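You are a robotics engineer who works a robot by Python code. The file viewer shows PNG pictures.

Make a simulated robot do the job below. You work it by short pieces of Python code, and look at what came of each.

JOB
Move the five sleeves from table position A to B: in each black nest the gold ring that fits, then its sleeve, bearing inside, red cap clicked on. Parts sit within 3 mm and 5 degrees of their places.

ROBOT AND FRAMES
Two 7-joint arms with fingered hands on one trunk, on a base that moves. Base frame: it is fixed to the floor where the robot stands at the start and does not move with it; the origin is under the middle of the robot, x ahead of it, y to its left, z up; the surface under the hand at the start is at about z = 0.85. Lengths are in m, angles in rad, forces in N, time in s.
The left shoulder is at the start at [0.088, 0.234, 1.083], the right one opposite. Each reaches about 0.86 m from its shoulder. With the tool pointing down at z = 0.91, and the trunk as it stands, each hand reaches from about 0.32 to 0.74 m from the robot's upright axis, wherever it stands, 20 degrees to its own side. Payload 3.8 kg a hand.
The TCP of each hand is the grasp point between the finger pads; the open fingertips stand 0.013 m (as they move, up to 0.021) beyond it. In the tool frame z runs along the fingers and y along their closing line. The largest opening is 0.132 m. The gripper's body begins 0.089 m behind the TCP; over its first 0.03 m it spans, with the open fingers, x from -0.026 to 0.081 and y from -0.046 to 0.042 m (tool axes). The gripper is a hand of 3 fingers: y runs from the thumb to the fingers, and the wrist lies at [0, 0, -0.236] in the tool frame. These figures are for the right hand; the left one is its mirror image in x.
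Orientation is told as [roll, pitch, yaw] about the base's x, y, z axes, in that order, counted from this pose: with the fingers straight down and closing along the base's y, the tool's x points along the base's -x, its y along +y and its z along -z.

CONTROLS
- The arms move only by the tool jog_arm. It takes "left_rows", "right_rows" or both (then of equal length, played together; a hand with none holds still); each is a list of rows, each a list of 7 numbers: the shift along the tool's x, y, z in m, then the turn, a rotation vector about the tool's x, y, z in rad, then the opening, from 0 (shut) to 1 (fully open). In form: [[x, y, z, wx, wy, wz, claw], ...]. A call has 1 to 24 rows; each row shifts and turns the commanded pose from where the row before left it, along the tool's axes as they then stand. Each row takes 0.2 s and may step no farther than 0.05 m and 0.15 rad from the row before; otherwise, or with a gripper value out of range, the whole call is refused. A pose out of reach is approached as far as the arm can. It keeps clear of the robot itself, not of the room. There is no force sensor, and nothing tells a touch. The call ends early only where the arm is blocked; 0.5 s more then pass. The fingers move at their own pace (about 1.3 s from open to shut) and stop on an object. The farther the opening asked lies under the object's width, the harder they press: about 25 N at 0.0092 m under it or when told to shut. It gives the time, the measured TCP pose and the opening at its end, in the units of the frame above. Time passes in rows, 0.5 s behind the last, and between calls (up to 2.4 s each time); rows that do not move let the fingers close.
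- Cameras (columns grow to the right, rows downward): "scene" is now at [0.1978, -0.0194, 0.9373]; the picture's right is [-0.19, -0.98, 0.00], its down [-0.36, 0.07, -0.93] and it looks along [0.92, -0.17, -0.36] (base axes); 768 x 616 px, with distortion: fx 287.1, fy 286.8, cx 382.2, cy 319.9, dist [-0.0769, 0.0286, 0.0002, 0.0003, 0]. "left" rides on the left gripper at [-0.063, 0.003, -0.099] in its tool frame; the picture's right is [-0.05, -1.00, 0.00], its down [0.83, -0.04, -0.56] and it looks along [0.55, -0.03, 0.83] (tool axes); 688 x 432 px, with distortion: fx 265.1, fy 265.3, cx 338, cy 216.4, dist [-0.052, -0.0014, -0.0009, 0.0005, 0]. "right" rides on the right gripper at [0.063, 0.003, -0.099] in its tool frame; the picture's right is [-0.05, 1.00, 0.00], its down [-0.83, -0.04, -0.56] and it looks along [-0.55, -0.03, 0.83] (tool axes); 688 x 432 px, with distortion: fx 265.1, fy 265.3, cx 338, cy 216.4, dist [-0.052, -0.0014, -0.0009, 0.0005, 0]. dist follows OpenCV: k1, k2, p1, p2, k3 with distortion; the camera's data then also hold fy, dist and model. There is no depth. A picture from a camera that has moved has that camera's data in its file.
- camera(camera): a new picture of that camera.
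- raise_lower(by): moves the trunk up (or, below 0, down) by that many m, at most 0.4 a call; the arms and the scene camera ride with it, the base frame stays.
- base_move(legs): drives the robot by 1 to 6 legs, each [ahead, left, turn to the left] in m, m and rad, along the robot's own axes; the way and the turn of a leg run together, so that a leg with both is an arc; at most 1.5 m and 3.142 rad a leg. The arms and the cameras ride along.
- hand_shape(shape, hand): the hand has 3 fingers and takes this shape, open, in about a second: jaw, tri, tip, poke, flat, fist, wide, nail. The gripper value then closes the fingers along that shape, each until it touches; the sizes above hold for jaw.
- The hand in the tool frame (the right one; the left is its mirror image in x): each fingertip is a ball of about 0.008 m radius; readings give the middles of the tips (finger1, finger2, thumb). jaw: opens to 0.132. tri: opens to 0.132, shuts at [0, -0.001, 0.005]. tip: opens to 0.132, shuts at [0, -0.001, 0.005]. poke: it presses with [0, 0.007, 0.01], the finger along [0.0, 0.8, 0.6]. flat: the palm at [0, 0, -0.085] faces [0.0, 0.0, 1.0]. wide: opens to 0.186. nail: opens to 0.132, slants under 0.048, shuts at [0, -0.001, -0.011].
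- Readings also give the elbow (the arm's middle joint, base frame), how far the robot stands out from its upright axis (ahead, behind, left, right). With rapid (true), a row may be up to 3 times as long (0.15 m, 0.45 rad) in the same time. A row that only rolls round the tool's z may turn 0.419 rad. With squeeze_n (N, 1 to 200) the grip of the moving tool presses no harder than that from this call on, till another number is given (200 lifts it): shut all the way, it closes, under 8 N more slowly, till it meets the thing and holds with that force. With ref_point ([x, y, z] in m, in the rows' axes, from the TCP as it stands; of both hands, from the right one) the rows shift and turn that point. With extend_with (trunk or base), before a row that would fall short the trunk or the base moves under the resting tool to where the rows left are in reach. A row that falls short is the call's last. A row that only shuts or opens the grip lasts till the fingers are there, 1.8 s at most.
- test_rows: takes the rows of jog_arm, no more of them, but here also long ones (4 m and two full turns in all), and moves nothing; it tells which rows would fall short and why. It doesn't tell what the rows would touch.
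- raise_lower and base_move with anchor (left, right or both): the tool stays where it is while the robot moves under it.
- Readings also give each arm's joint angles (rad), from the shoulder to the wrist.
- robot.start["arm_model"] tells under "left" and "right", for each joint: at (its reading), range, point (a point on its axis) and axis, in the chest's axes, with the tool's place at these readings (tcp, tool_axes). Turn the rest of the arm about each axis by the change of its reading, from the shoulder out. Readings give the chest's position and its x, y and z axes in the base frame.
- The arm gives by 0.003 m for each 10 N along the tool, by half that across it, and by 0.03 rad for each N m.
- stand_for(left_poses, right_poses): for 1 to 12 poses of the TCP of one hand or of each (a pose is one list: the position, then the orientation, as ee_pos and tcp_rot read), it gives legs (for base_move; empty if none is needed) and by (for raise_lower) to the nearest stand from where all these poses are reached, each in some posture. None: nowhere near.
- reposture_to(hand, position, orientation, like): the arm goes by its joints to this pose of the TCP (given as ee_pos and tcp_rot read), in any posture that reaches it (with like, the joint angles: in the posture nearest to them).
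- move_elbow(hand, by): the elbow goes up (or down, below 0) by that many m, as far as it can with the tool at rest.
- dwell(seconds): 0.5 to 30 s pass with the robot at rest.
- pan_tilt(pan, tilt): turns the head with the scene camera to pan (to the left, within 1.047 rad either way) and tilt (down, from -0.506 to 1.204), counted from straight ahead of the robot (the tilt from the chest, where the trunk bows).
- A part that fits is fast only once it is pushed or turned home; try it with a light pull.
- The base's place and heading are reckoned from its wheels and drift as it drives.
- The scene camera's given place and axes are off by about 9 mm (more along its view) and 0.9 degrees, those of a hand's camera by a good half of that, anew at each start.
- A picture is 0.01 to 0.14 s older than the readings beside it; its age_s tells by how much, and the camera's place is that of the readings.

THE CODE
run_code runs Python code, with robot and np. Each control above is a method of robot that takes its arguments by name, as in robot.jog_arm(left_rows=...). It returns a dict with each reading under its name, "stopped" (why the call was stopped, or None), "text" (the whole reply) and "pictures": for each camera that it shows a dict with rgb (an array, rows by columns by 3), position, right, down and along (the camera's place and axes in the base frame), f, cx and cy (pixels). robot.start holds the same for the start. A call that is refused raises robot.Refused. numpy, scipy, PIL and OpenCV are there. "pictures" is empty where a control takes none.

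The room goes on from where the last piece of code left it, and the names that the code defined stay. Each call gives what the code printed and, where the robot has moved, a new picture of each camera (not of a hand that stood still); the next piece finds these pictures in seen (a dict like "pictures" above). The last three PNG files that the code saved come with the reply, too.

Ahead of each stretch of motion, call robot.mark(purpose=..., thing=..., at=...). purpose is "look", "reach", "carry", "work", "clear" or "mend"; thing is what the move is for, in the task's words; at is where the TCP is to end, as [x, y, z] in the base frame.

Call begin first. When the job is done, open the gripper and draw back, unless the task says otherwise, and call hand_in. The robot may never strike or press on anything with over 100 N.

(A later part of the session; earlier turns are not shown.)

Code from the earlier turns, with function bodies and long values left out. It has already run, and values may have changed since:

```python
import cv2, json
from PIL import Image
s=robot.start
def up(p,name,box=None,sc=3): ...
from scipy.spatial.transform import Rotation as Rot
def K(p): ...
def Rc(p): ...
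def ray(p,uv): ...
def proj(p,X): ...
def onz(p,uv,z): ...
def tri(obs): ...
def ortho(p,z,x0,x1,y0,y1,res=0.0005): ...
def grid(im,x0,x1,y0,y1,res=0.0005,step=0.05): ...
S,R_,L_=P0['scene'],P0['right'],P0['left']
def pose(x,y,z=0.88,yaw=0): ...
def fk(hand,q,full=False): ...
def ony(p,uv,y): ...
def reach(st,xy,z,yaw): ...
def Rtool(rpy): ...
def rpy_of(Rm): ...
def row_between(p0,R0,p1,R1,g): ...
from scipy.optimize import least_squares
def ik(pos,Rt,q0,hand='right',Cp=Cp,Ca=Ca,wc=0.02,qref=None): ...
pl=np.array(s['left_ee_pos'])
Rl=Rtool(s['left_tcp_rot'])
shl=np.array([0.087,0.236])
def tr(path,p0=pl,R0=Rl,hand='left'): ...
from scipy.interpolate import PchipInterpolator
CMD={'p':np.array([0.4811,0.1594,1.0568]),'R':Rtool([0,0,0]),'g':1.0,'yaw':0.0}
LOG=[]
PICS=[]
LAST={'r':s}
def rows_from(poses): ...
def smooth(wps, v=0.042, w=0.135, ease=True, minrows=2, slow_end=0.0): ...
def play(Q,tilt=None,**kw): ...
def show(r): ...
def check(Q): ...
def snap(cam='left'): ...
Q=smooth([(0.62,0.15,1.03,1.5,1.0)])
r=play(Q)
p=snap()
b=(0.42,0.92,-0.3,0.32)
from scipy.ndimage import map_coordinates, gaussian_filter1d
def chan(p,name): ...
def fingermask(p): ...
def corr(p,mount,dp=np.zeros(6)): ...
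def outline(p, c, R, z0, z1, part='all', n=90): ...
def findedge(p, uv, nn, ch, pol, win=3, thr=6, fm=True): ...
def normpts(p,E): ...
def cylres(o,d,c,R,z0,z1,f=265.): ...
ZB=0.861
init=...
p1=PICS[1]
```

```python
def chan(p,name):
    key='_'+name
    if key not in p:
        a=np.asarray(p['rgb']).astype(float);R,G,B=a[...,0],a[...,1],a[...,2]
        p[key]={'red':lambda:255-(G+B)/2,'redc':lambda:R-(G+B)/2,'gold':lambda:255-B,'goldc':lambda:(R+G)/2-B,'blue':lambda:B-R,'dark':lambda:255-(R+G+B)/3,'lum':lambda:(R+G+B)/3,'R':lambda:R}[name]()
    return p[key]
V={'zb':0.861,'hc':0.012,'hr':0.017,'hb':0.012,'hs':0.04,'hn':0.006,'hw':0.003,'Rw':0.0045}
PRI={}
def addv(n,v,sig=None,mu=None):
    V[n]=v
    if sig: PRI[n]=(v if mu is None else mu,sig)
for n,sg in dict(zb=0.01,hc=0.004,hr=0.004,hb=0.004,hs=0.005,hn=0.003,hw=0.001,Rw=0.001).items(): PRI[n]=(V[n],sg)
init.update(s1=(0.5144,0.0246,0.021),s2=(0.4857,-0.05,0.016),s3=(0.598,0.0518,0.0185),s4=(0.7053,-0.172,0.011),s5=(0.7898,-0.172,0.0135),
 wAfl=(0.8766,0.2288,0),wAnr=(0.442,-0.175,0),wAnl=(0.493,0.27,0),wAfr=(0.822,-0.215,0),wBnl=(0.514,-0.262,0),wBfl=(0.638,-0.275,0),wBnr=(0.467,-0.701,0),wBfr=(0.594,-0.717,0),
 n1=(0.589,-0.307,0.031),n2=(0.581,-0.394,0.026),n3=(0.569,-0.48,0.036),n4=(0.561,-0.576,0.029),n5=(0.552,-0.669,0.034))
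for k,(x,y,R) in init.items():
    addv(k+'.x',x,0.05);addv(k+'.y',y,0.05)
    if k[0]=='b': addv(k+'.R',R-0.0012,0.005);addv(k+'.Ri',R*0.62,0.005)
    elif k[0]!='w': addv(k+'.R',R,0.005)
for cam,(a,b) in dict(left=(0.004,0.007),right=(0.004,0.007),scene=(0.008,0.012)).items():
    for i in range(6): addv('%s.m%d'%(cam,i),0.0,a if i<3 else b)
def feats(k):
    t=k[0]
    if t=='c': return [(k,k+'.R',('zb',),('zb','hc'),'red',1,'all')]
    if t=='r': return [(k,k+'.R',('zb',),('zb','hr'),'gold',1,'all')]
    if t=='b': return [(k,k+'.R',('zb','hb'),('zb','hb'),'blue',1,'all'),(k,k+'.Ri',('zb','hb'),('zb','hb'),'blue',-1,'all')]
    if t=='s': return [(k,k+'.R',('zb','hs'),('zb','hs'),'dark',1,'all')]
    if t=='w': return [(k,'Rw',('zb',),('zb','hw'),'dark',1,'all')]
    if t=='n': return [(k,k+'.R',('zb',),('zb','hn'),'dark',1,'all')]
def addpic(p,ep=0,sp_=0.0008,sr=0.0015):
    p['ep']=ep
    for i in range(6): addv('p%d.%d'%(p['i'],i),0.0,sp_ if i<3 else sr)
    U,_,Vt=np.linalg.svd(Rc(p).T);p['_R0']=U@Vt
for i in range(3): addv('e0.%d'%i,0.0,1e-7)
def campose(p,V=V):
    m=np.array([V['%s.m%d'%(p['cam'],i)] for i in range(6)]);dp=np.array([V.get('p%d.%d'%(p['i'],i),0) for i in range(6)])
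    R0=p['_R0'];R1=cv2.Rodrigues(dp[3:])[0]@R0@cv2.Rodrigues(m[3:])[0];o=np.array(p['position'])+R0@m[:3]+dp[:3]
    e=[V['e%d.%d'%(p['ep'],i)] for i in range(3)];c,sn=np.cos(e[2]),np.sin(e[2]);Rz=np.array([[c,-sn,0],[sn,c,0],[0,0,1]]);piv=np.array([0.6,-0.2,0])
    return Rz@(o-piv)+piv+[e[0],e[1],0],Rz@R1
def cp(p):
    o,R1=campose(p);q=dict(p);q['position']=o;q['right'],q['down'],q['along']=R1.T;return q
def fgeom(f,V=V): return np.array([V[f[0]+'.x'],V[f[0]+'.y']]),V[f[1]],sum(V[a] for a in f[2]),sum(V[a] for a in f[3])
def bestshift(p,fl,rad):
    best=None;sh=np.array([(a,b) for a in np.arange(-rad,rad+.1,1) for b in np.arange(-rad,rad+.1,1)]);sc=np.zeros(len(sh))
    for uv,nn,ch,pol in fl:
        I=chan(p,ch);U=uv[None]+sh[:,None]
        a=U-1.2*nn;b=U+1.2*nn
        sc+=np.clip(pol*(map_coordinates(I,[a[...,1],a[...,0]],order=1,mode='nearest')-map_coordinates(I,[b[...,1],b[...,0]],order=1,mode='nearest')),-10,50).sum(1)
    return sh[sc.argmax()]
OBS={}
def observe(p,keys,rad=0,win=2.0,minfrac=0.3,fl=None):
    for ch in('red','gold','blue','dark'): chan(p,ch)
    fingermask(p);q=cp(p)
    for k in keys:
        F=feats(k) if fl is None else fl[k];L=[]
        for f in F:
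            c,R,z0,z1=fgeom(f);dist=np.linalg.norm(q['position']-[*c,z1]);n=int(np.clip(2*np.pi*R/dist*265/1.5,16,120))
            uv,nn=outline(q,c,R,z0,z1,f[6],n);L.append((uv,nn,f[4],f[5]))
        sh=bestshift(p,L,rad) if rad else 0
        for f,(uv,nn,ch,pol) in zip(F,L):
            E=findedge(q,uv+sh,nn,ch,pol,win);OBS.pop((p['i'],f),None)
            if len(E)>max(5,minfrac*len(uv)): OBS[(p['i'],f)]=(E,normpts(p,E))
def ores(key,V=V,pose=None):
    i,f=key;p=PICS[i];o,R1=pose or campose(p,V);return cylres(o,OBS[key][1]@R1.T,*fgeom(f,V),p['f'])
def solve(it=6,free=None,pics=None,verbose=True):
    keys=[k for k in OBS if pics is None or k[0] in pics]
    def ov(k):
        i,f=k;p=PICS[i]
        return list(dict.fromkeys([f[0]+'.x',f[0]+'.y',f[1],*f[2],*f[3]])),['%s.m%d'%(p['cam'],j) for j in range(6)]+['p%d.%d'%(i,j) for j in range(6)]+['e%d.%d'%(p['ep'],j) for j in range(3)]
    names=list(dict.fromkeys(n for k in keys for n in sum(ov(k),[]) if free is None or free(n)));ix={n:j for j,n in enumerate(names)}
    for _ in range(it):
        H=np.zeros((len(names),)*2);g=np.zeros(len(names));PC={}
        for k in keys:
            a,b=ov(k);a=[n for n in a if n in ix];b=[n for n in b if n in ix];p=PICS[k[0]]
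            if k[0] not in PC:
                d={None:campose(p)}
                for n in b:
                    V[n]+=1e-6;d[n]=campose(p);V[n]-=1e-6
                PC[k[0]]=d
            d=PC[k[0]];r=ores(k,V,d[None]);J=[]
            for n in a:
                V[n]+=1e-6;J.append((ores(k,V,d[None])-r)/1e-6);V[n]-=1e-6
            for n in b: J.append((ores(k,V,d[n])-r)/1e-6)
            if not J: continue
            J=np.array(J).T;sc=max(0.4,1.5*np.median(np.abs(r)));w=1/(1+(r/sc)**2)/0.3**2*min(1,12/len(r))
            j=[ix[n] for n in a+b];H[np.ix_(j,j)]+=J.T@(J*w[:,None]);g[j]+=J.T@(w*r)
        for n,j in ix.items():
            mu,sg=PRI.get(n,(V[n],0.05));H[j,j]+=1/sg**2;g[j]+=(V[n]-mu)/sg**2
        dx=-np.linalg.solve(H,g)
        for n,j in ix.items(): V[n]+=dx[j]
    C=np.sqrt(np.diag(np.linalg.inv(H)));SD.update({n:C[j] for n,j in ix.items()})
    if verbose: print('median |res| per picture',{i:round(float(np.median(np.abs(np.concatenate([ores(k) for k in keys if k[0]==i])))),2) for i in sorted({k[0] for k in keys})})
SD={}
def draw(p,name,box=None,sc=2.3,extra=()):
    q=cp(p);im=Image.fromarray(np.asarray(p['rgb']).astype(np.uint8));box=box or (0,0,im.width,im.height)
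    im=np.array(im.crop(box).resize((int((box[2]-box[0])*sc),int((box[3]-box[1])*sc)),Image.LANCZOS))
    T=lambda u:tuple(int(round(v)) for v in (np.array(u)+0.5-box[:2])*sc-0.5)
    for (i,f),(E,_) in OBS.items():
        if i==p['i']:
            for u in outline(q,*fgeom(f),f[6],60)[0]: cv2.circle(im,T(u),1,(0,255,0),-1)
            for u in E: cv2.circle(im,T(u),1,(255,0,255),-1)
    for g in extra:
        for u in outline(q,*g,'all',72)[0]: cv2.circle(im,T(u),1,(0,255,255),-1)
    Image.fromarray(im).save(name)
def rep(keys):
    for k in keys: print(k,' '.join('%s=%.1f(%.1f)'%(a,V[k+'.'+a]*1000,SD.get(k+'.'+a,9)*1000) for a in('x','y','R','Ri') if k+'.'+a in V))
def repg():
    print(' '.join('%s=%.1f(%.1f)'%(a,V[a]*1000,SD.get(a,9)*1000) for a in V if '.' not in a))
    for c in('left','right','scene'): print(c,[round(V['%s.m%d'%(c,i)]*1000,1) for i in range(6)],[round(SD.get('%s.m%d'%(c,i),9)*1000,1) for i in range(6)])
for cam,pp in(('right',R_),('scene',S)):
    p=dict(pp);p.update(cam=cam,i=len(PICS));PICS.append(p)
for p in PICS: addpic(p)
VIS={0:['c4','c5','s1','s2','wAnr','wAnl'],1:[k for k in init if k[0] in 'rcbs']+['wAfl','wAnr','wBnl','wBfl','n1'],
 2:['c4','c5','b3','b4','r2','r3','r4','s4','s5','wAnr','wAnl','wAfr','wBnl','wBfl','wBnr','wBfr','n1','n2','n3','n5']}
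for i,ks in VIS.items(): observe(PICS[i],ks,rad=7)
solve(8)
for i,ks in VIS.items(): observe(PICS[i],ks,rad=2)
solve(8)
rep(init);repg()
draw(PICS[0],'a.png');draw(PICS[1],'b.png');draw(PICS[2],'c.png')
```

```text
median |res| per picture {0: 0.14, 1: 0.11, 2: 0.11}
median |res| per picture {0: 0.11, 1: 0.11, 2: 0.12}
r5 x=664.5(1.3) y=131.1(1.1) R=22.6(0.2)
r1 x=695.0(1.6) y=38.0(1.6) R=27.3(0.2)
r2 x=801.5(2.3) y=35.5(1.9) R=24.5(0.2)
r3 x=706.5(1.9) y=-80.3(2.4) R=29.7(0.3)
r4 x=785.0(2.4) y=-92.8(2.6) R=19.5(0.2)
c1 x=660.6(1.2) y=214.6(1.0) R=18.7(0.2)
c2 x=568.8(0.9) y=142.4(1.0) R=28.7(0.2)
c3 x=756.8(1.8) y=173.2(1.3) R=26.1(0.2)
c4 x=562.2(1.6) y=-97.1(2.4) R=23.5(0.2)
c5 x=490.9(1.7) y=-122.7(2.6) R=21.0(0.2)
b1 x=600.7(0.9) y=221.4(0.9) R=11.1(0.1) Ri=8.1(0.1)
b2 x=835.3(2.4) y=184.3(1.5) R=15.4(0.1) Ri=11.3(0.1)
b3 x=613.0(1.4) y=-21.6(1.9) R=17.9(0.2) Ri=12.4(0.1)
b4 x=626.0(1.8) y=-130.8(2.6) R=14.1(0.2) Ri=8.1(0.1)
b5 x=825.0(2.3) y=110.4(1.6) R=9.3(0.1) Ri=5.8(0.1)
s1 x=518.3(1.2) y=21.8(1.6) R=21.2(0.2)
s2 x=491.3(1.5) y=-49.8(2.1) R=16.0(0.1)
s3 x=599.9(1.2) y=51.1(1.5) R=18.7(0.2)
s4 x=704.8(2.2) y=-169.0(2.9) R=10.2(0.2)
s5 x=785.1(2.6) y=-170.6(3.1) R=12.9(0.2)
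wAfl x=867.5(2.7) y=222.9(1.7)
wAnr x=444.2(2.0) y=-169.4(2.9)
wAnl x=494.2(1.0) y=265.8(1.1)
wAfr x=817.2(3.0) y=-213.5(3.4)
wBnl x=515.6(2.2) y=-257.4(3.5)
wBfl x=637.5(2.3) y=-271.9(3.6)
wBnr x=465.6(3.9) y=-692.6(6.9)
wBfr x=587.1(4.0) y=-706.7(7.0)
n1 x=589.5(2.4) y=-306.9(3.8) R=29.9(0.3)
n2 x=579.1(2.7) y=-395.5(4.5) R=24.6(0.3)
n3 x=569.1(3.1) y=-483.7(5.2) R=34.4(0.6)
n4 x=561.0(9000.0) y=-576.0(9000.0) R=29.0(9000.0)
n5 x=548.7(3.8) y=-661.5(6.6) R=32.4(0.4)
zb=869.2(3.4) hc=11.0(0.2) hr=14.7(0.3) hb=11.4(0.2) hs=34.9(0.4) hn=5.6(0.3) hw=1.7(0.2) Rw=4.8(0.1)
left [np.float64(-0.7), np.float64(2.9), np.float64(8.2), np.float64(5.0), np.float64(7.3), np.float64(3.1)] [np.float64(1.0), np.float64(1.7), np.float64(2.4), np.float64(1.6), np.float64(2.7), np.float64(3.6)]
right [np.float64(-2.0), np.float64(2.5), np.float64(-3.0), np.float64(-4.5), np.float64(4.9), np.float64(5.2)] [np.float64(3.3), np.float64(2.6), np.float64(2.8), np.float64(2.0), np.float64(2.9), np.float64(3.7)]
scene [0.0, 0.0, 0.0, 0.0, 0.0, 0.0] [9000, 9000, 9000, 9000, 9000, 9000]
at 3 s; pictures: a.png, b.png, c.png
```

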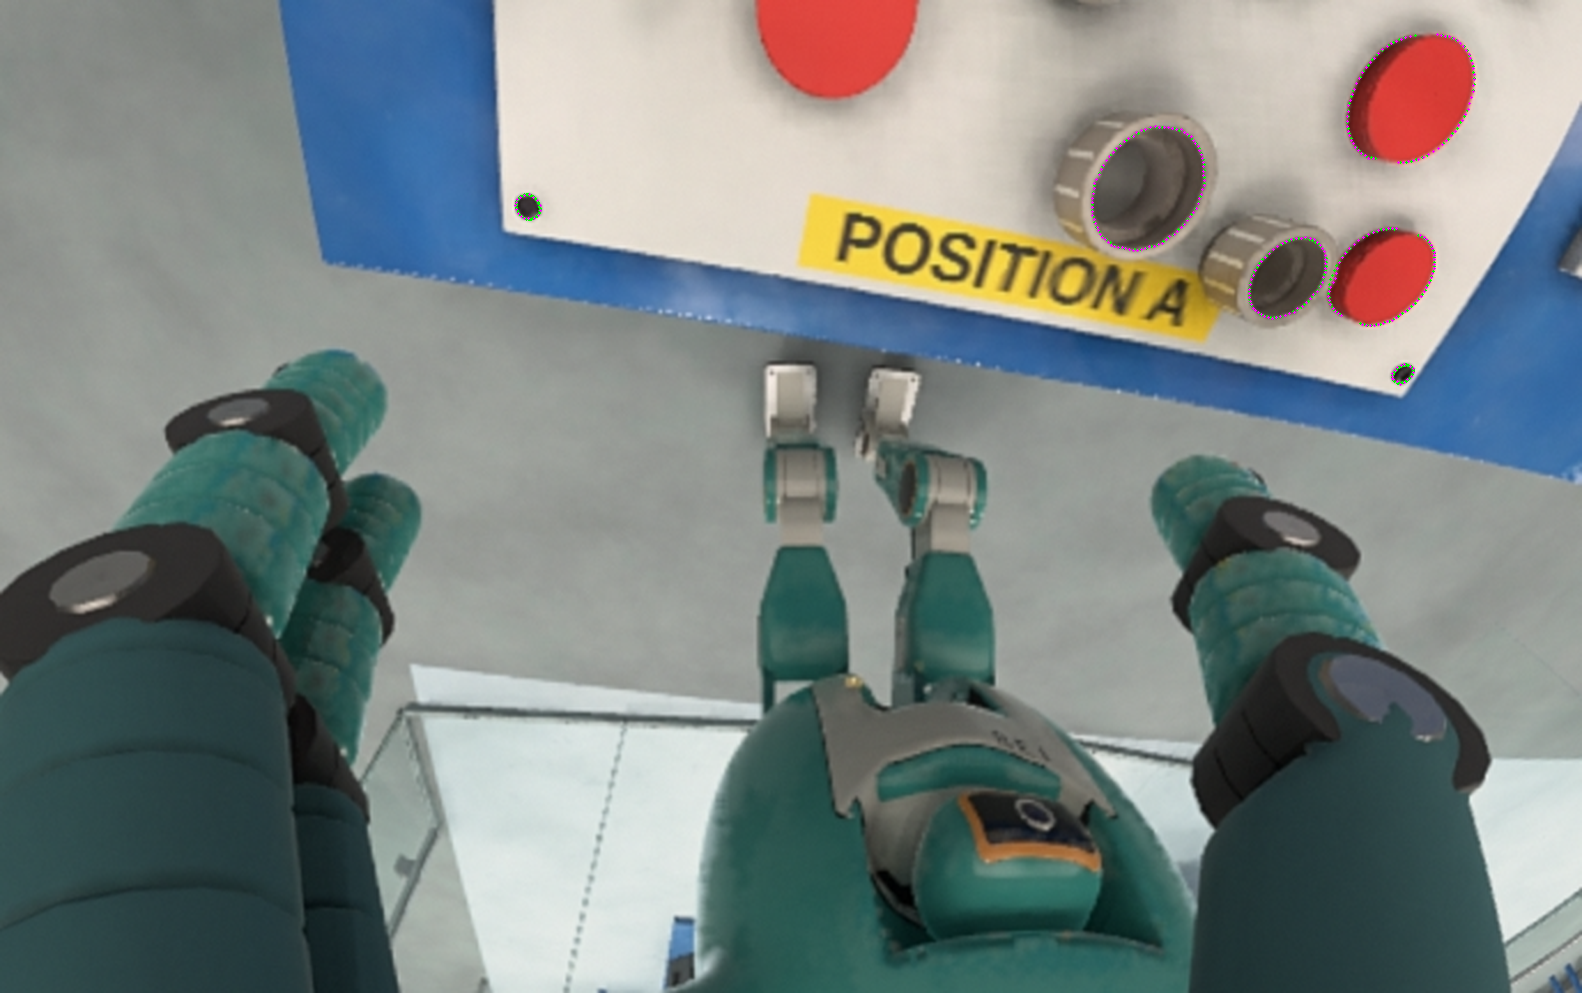

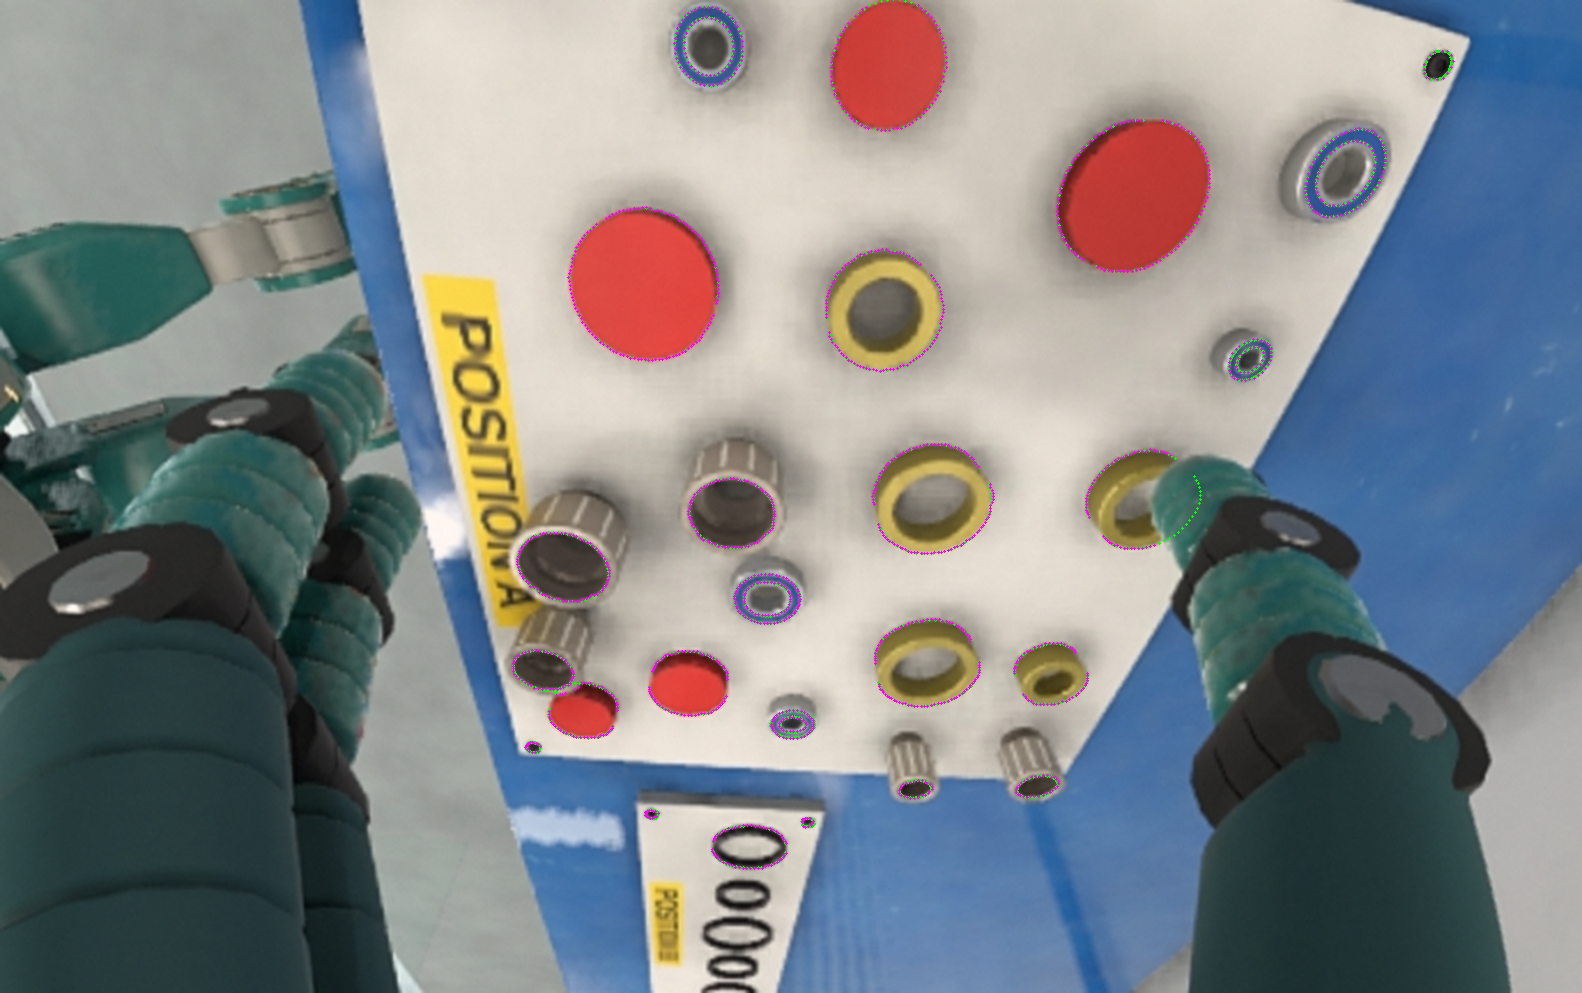

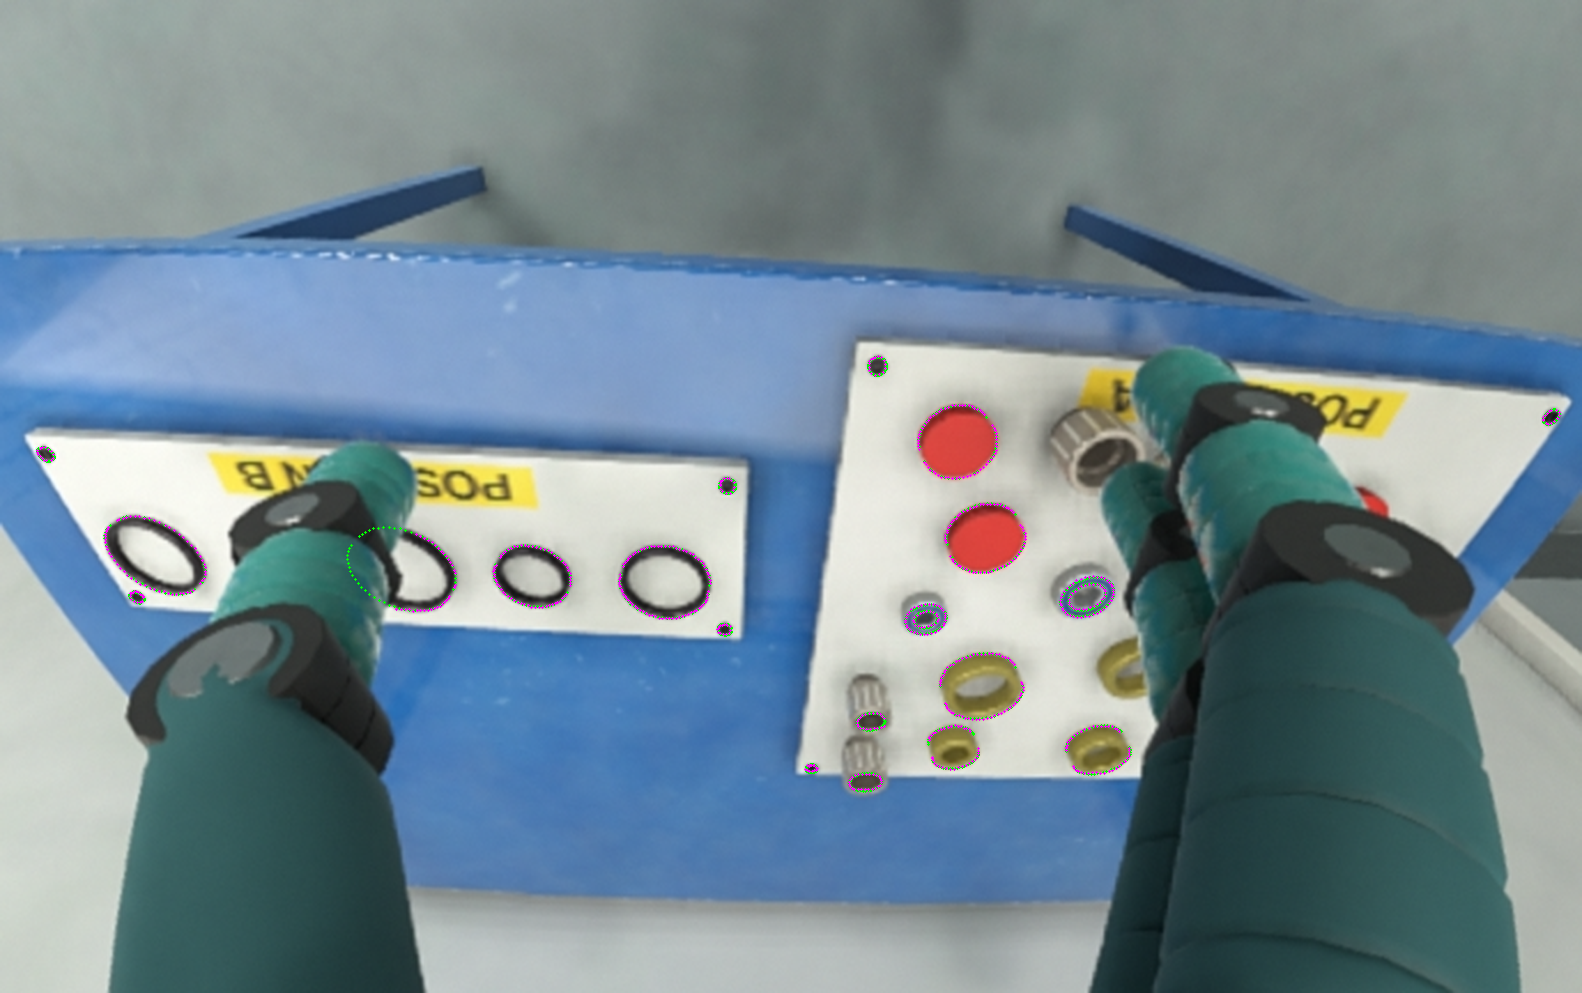

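```python
def toolpose(p):
    # tool pose that belongs to the picture's given camera place (nominal mount), with the picture's fitted pose correction
    dp=np.array([V.get('p%d.%d'%(p['i'],i),0) for i in range(6)])
    R0=cv2.Rodrigues(dp[3:])[0]@p['_R0'];Rt=R0@MR.T;t=np.array(p['position'])+dp[:3]-Rt@MP
    e=[V['e%d.%d'%(p['ep'],i)] for i in range(3)];Rz=Rot.from_euler('z',e[2]).as_matrix();piv=np.array([0.6,-0.2,0])
    return Rz@(t-piv)+piv+[e[0],e[1],0],Rz@Rt
for p in PICS[:2]:
    Rt=Rtool(p['rd']['left_tcp_rot']);print((Rt.T@(p['position']-np.array(p['rd']['left_ee_pos']))).round(4),(Rt.T@p['_R0']).T.round(4).tolist())
    Rt=p['cmd']['R'];print('  cmd',(Rt.T@(p['position']-p['cmd']['p'])).round(4),(Rt.T@p['_R0']).T.round(4).tolist())
MP=np.array([-0.063,0.003,-0.099])
Ms=[Rtool(p['rd']['left_tcp_rot']).T@p['_R0'] for p in PICS[:2]];MR=Rot.from_matrix(Ms).mean().as_matrix()
def toolcam(p):
    m=np.array([V['left.m%d'%i] for i in range(6)]);q=dict(p);q['position']=MP+MR@m[:3];q['right'],q['down'],q['along']=(MR@cv2.Rodrigues(m[3:])[0]).T;return q
def ballout(q,c,r,n=60):
    v=np.array(c)-q['position'];d=np.linalg.norm(v);v/=d;a=np.cross(v,[1,0,0]);a/=np.linalg.norm(a);b=np.cross(v,a);th=np.linspace(0,2*np.pi,n,endpoint=False)
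    return proj(q,q['position']+v+np.tan(np.arcsin(r/d))*(np.cos(th)[:,None]*a+np.sin(th)[:,None]*b))
def drawtips(p,name,box=(60,130,620,300),sc=3):
    q=toolcam(p);im=np.array(Image.fromarray(p['rgb']).crop(box).resize((int((box[2]-box[0])*sc),int((box[3]-box[1])*sc)),Image.LANCZOS))
    for c in p['rd']['left_fingertips']:
        for u in ballout(q,c,0.008): cv2.circle(im,tuple(int(round(v)) for v in (u+0.5-box[:2])*sc-0.5),1,(255,0,255),-1)
    Image.fromarray(im).save(name)
drawtips(PICS[0],'a.png');print(toolcam(PICS[0])['position'])
```

```text
[-0.0622  0.0039 -0.0991] [[-0.053, -0.9986, 0.0009], [0.8295, -0.0445, -0.5567], [0.5559, -0.0287, 0.8307]]
  cmd [-0.0626  0.0036 -0.0994] [[-0.053, -0.9986, 0.0009], [0.8301, -0.0445, -0.5559], [0.5551, -0.0287, 0.8313]]
[-0.0608  0.0041 -0.0977] [[-0.0522, -0.9986, 0.0007], [0.8299, -0.0438, -0.5562], [0.5555, -0.0285, 0.8311]]
  cmd [-0.0621  0.0013 -0.0992] [[-0.0492, -0.9988, 0.0038], [0.8289, -0.043, -0.5577], [0.5572, -0.0243, 0.83]]
[-0.056   0.0033 -0.0938]
at 3 s; pictures: a.png
```

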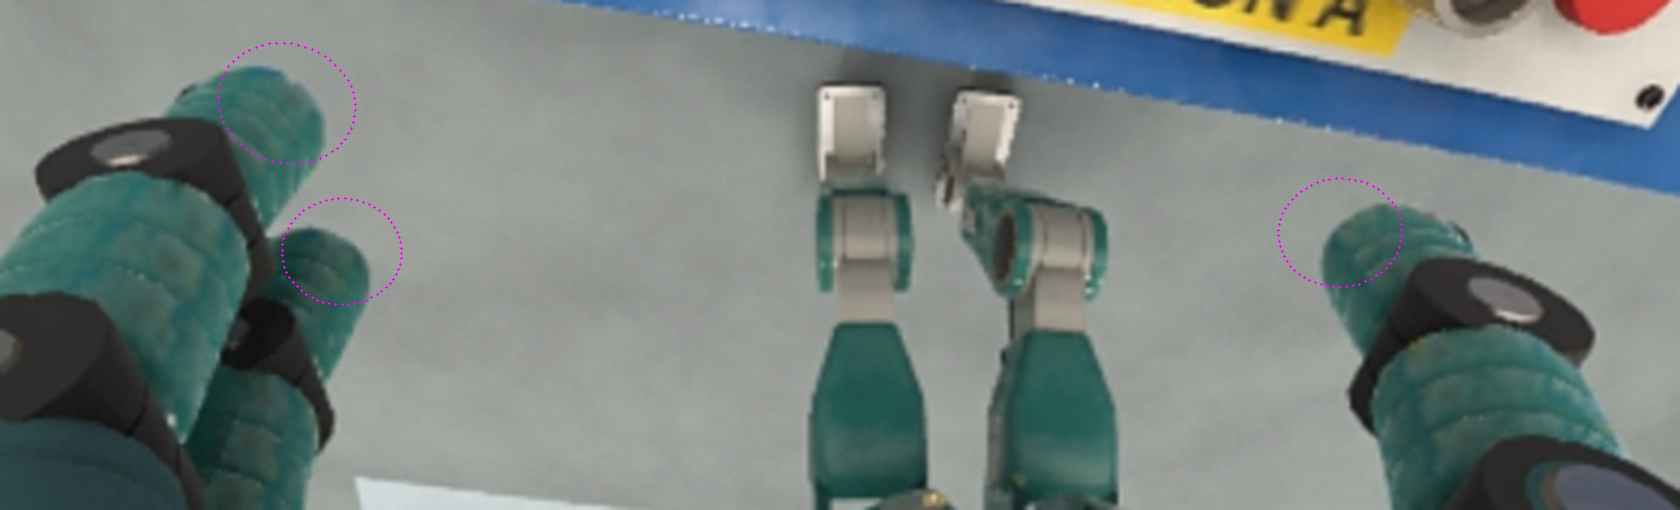

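```python
ps=snap('scene');addpic(ps)
ks=['c5','c2','c1','wAnr','wAnl','wBnl','wBfl','n1','n2','n3','n4','n5','r5','c4']
for p in (PICS[3],ps): observe(p,ks,rad=9)
solve(8)
for p in (PICS[3],ps): observe(p,ks,rad=1,win=1.5)
solve(8);repg();rep(['r5','n4','n5'])
draw(ps,'a.png',(0,220,768,320),2.4)
def drawtips_w(p,name,box,sc,hand='left'):
    q=cp(p);im=np.array(Image.fromarray(p['rgb']).crop(box).resize((int((box[2]-box[0])*sc),int((box[3]-box[1])*sc)),Image.LANCZOS))
    rd=p['rd'];Rt=Rtool(rd[hand+'_tcp_rot'])
    for c in rd[hand+'_fingertips']:
        for u in ballout(q,np.array(rd[hand+'_ee_pos'])+Rt@c,0.008,24): cv2.circle(im,tuple(int(round(v)) for v in (u+0.5-box[:2])*sc-0.5),1,(255,0,255),-1)
    Image.fromarray(im).save(name)
drawtips_w(ps,'b.png',(90,60,250,180),8)
# right camera, its own tips
pr=PICS[2];pr['rd']={k:v for k,v in s.items() if k!='pictures'}
drawtips_w(pr,'c.png',(60,130,620,300),3,'right')
```

```text
median |res| per picture {0: 0.28, 1: 0.22, 2: 0.37, 3: 0.94, 4: 1.0}
median |res| per picture {0: 0.16, 1: 0.16, 2: 0.26, 3: 0.43, 4: 0.57}
zb=869.1(3.1) hc=11.2(0.1) hr=16.9(0.2) hb=12.1(0.2) hs=35.1(0.3) hn=0.3(0.1) hw=2.6(0.1) Rw=4.5(0.1)
left [np.float64(-1.2), np.float64(3.2), np.float64(9.7), np.float64(6.9), np.float64(4.1), np.float64(4.5)] [np.float64(1.0), np.float64(1.7), np.float64(2.2), np.float64(1.5), np.float64(2.5), np.float64(3.3)]
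right [np.float64(4.1), np.float64(2.4), np.float64(-3.2), np.float64(-1.6), np.float64(0.1), np.float64(4.7)] [np.float64(3.0), np.float64(2.4), np.float64(2.7), np.float64(1.9), np.float64(2.7), np.float64(3.4)]
scene [np.float64(10.2), np.float64(-4.0), np.float64(-7.3), np.float64(4.9), np.float64(-16.0), np.float64(2.9)] [np.float64(2.5), np.float64(3.1), np.float64(2.3), np.float64(1.2), np.float64(3.8), np.float64(1.7)]
r5 x=663.0(1.2) y=131.3(1.1) R=22.1(0.2)
n4 x=618.6(3.6) y=-592.7(5.7) R=61.9(1.7)
n5 x=552.3(3.5) y=-668.5(6.1) R=32.3(0.4)
at 3 s; pictures: a.png, b.png, c.png
```

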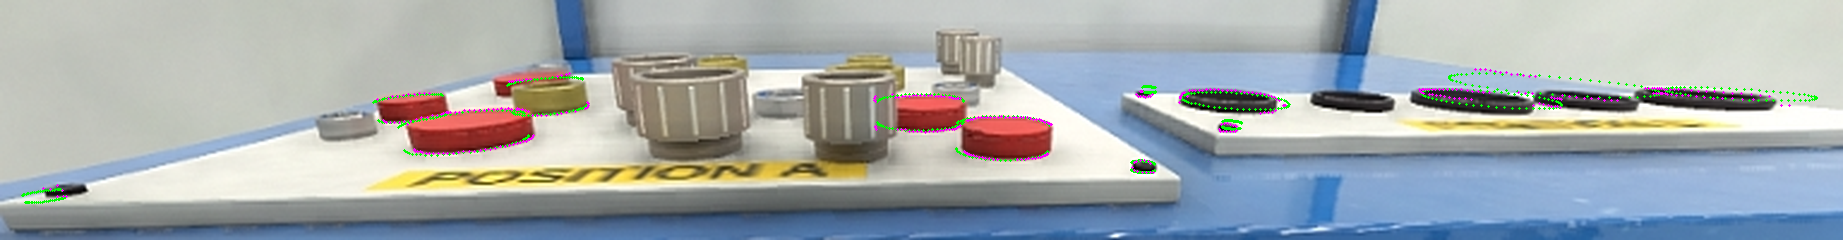

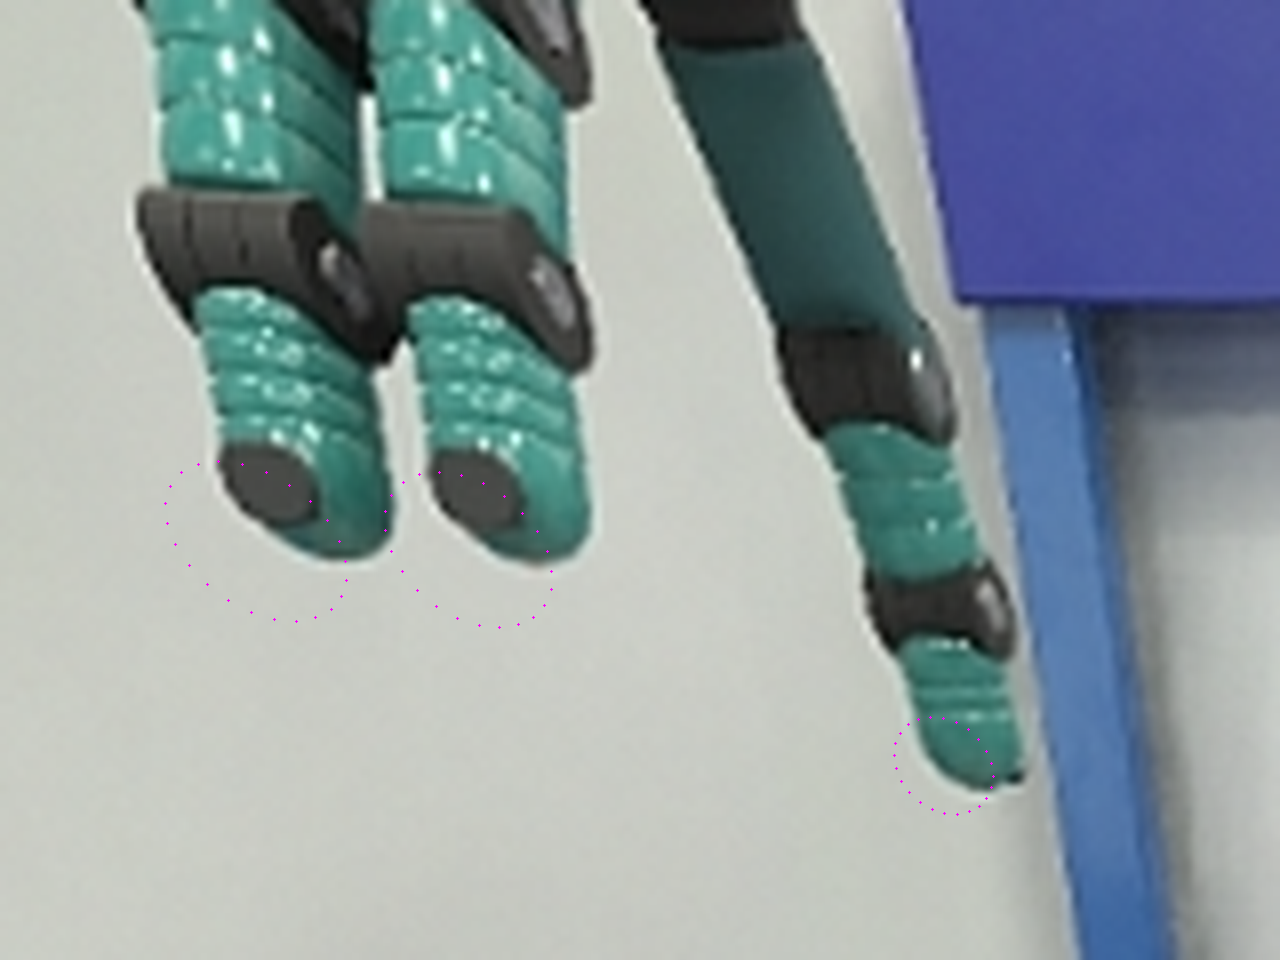

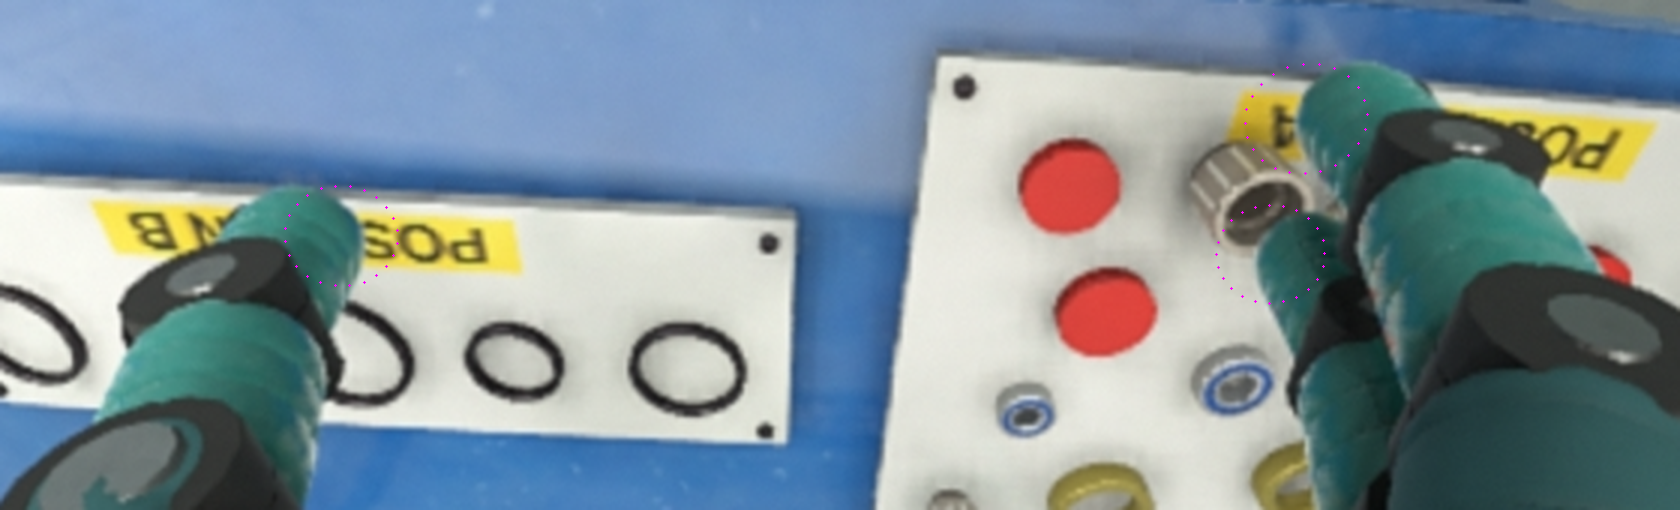

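```python
for k in list(OBS):
    if k[0] in(3,4): del OBS[k]
for i in (3,4):
    for j in range(6): V['p%d.%d'%(i,j)]=0
V['n4.x'],V['n4.y'],V['n4.R']=0.559,-0.573,0.0273;V['hn']=0.0056
solve(10)
pts={'wAnl':(27.7,299.2),'wAnr':(476.4,289.8),'wBnl':(511.5,273.5),'wBfl':(476.4,259.5),'n1':(511.8,262.3),'n2':(563.4,262.3),'n3':(613,262.3),'n5':(710,261.7)}
def f(m):
    for i in range(6): V['scene.m%d'%i]=m[i]
    q=cp(PICS[3])
    return np.r_[np.concatenate([proj(q,[V[k+'.x'],V[k+'.y'],V['zb']+(0.001 if k[0]=='w' else 0.003)])[0]-uv for k,uv in pts.items()]),m/np.array([.02]*3+[.03]*3)]
r=least_squares(f,np.zeros(6));print(r.x,f(r.x).round(1))
for p in (PICS[3],ps): observe(p,ks,rad=1)
solve(8)
for p in (PICS[3],ps): observe(p,ks,rad=0,win=1.5)
solve(8);repg();rep(['r5','n4','n5'])
draw(ps,'a.png',(0,220,768,320),2.4)
drawtips_w(ps,'b.png',(90,60,250,180),8)
```

```text
median |res| per picture {0: 0.11, 1: 0.11, 2: 0.12}
Traceback (most recent call last):
  File "code15", line 13, in <module>
    r=least_squares(f,np.zeros(6));print(r.x,f(r.x).round(1))
  File "code15", line 11, in f
    q=cp(PICS[3])
  File "code12", line 42, in cp
    o,R1=campose(p);q=dict(p);q['position']=o;q['right'],q['down'],q['along']=R1.T;return q
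         ~~~~~~~^^^
  File "code12", line 38, in campose
    R0=p['_R0'];R1=cv2.Rodrigues(dp[3:])[0]@R0@cv2.Rodrigues(m[3:])[0];o=np.array(p['position'])+R0@m[:3]+dp[:3]
                   ~~~~~~~~~~~~~^^^^^^^^
cv2.error: OpenCV(4.12.0) /io/opencv/modules/calib3d/src/calibration_base.cpp:151: error: (-210:Unsupported format or combination of formats) The matrices must have 32f or 64f data type in function 'Rodrigues'
at 3 s; pictures: none, as the robot has not moved
```

```python
for i in (3,4):
    for j in range(6): V['p%d.%d'%(i,j)]=0.0
r=least_squares(f,np.zeros(6));print(r.x,f(r.x).round(1))
for p in (PICS[3],ps): observe(p,ks,rad=1)
solve(8)
for p in (PICS[3],ps): observe(p,ks,rad=0,win=1.5)
solve(8);repg();rep(['r5','n4','n5'])
draw(ps,'a.png',(0,220,768,320),2.4)
drawtips_w(ps,'b.png',(90,60,250,180),8)
```

```text
[ 0.0084 -0.0002 -0.0137  0.0149 -0.0071 -0.0006] [-0.1  0.1 -0.3 -0.1 -0.   0.   0.5 -0.2  0.1 -0.1  0.4  0.  -0.   0.1 -0.3  0.   0.4 -0.  -0.7  0.5 -0.2 -0. ]
median |res| per picture {0: 0.13, 1: 0.12, 2: 0.13, 3: 0.11, 4: 0.14}
median |res| per picture {0: 0.13, 1: 0.12, 2: 0.13, 3: 0.11, 4: 0.11}
zb=868.8(3.1) hc=11.7(0.1) hr=14.5(0.2) hb=11.5(0.2) hs=34.9(0.3) hn=6.3(0.1) hw=2.3(0.1) Rw=4.6(0.1)
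left [np.float64(-0.7), np.float64(2.0), np.float64(9.1), np.float64(4.0), np.float64(7.6), np.float64(2.3)] [np.float64(1.0), np.float64(1.7), np.float64(2.2), np.float64(1.5), np.float64(2.5), np.float64(3.4)]
right [np.float64(-0.4), np.float64(3.2), np.float64(-2.2), np.float64(-2.9), np.float64(3.7), np.float64(4.6)] [np.float64(3.1), np.float64(2.4), np.float64(2.7), np.float64(1.8), np.float64(2.7), np.float64(3.4)]
scene [np.float64(5.7), np.float64(-1.2), np.float64(-13.5), np.float64(11.7), np.float64(-2.3), np.float64(0.4)] [np.float64(2.5), np.float64(3.1), np.float64(2.3), np.float64(1.2), np.float64(3.8), np.float64(1.7)]
r5 x=664.2(1.2) y=131.3(1.1) R=22.5(0.2)
n4 x=559.0(3.2) y=-571.1(5.4) R=26.1(0.4)
n5 x=549.2(3.5) y=-660.4(6.0) R=32.0(0.3)
at 3 s; pictures: a.png, b.png
```

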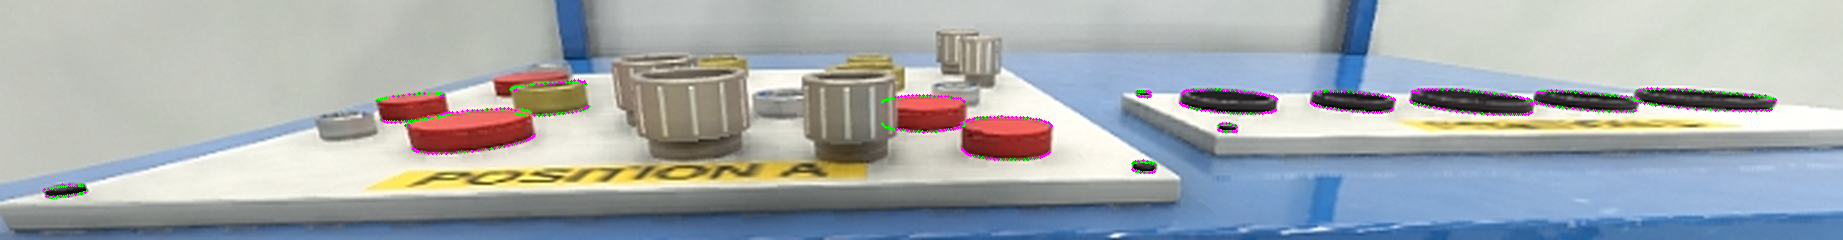

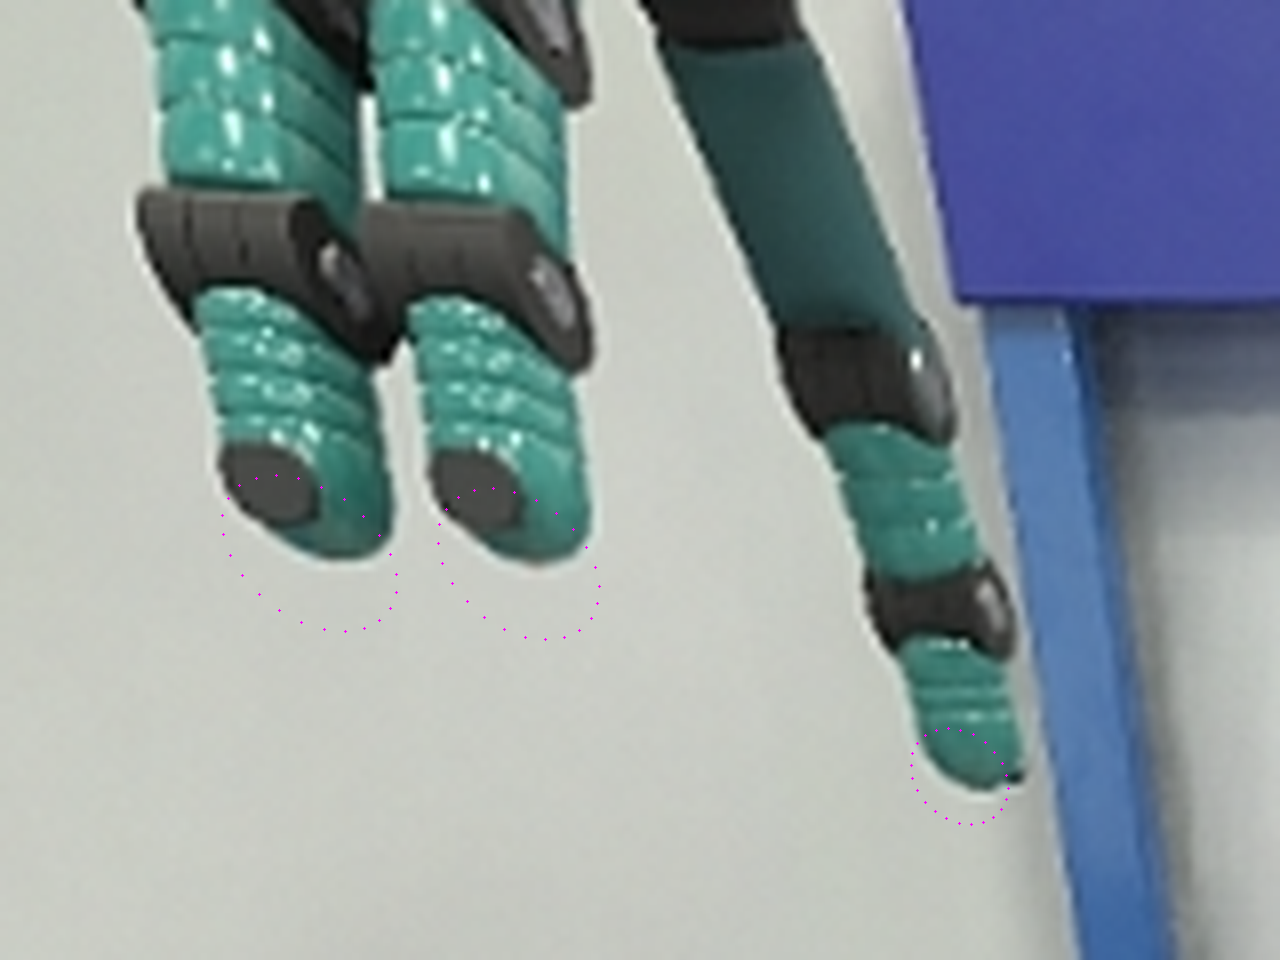

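```python
def tipedges(p,shift=np.zeros(3),win=3):
    q=toolcam(p);q['position']=q['position']+shift;a=p['rgb'].astype(float);q['_teal']=a[...,1]-a[...,0]-0.5*a[...,0];out=[]
    for c in p['rd']['left_fingertips']:
        c=np.array(c);uv=ballout(q,c,0.008,60);m=uv.mean(0);nn=uv-m;nn/=np.linalg.norm(nn,axis=1,keepdims=True)
        d=proj(q,c+[0,-0.002*np.sign(c[1]),0.004])[0]-proj(q,c)[0];d/=np.linalg.norm(d);k=nn@d>0.25
        E=findedge(q,uv[k],nn[k],'teal',1,win,3,fm=False);out.append((c,E))
    return out
def fittips(p,sh0,free_r=False):
    sh=np.array(sh0,float)
    for win in (4,2):
        TE=tipedges(p,sh,win);q=toolcam(p)
        def f(x):
            rr=[]
            for c,E in TE:
                if len(E)==0: continue
                d=ray(q,E);v=c-(q['position']+x[:3]);rr.append((np.linalg.norm(np.cross(d,v),axis=1)-(x[3] if free_r else 0.008))*1000)
            return np.concatenate(rr)
        r=least_squares(f,np.r_[sh,0.008],loss='soft_l1',f_scale=0.2,x_scale=0.001);sh=r.x[:3]
    return q['position']+sh,r.x[3],np.median(np.abs(r.fun)),[len(E) for c,E in TE]
print(toolcam(PICS[0])['position'])
for p in PICS[:2]:
    print(fittips(p,[0,0,0.008]),fittips(p,[0,0,0.008],True))
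```

```text
[-0.0562  0.0033 -0.0925]
(array([-0.0552,  0.0042, -0.0834]), np.float64(0.008), np.float64(0.3112052651177014), [25, 25, 26]) (array([-0.055 ,  0.004 , -0.0829]), np.float64(0.008147578567112252), np.float64(0.2369246601374277), [20, 26, 24])
(array([-0.055 ,  0.0041, -0.0828]), np.float64(0.008), np.float64(0.20439353178295164), [22, 25, 22]) (array([-0.0548,  0.004 , -0.0823]), np.float64(0.00820579305140001), np.float64(0.186812392216967), [21, 25, 21])
at 3 s; pictures: none, as the robot has not moved
```

```python
mt=MR.T@(np.array([-0.0551,0.0041,-0.083])-MP);print(mt)
for i in range(3): PRI['left.m%d'%i]=(mt[i],0.0006)
PRI['right.m2']=(0,0.012);PRI['scene.m2']=(0,0.015);PRI['zb']=(0.861,0.02)
solve(8);repg();rep(['r5','n4'])
def wcontact(R): return (R+0.008)+np.sqrt((R+0.008)**2-0.012**2)-0.016
def coff(R): return -((R+0.008)-np.sqrt((R+0.008)**2-0.012**2))/2*-1
R5=V['r5.R'];print(wcontact(R5),coff(R5))
g=(2*R5+0.014)/0.132
Q=smooth([(V['r5.x'],V['r5.y'],0.915,1.5,g)]);print(len(Q),check(Q))
r=play(Q);p=snap();addpic(p);up(p,'a.png',None,2.3)
```

```text
[-0.0015 -0.0024  0.0177]
median |res| per picture {0: 0.13, 1: 0.12, 2: 0.13, 3: 0.11, 4: 0.11}
zb=860.5(1.9) hc=11.7(0.1) hr=14.4(0.2) hb=11.4(0.2) hs=34.8(0.3) hn=6.3(0.1) hw=2.3(0.1) Rw=4.6(0.1)
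left [np.float64(-1.3), np.float64(-2.6), np.float64(17.5), np.float64(4.1), np.float64(7.6), np.float64(2.8)] [np.float64(0.5), np.float64(0.5), np.float64(0.6), np.float64(1.4), np.float64(2.5), np.float64(3.4)]
right [np.float64(0.8), np.float64(-1.7), np.float64(5.4), np.float64(-2.6), np.float64(3.3), np.float64(4.9)] [np.float64(2.9), np.float64(2.0), np.float64(2.0), np.float64(1.8), np.float64(2.7), np.float64(3.4)]
scene [np.float64(4.9), np.float64(6.5), np.float64(-10.1), np.float64(11.7), np.float64(-1.8), np.float64(0.6)] [np.float64(2.3), np.float64(2.2), np.float64(2.2), np.float64(1.2), np.float64(3.9), np.float64(1.7)]
r5 x=663.1(1.0) y=131.1(0.9) R=22.4(0.2)
n4 x=558.1(3.1) y=-568.9(5.3) R=26.1(0.4)
0.04229303820370552 0.0012351389157037145
5 None
t 4.4 ee [0.6634, 0.1316, 0.9143] d(mm) [ 0.3  0.5 -0.7] rot [0.003, 0.002, 1.495] yawcmd 1.500 w 0.0749 tips [[-0.0123, 0.0394, 0.0045], [0.0115, 0.0402, 0.0054], [0.0001, -0.0485, 0.0037]] q [2.128, 0.7, -1.44, 0.852, -1.384, 1.613, 0.539]
at 4 s; pictures: scene, left, a.png
```

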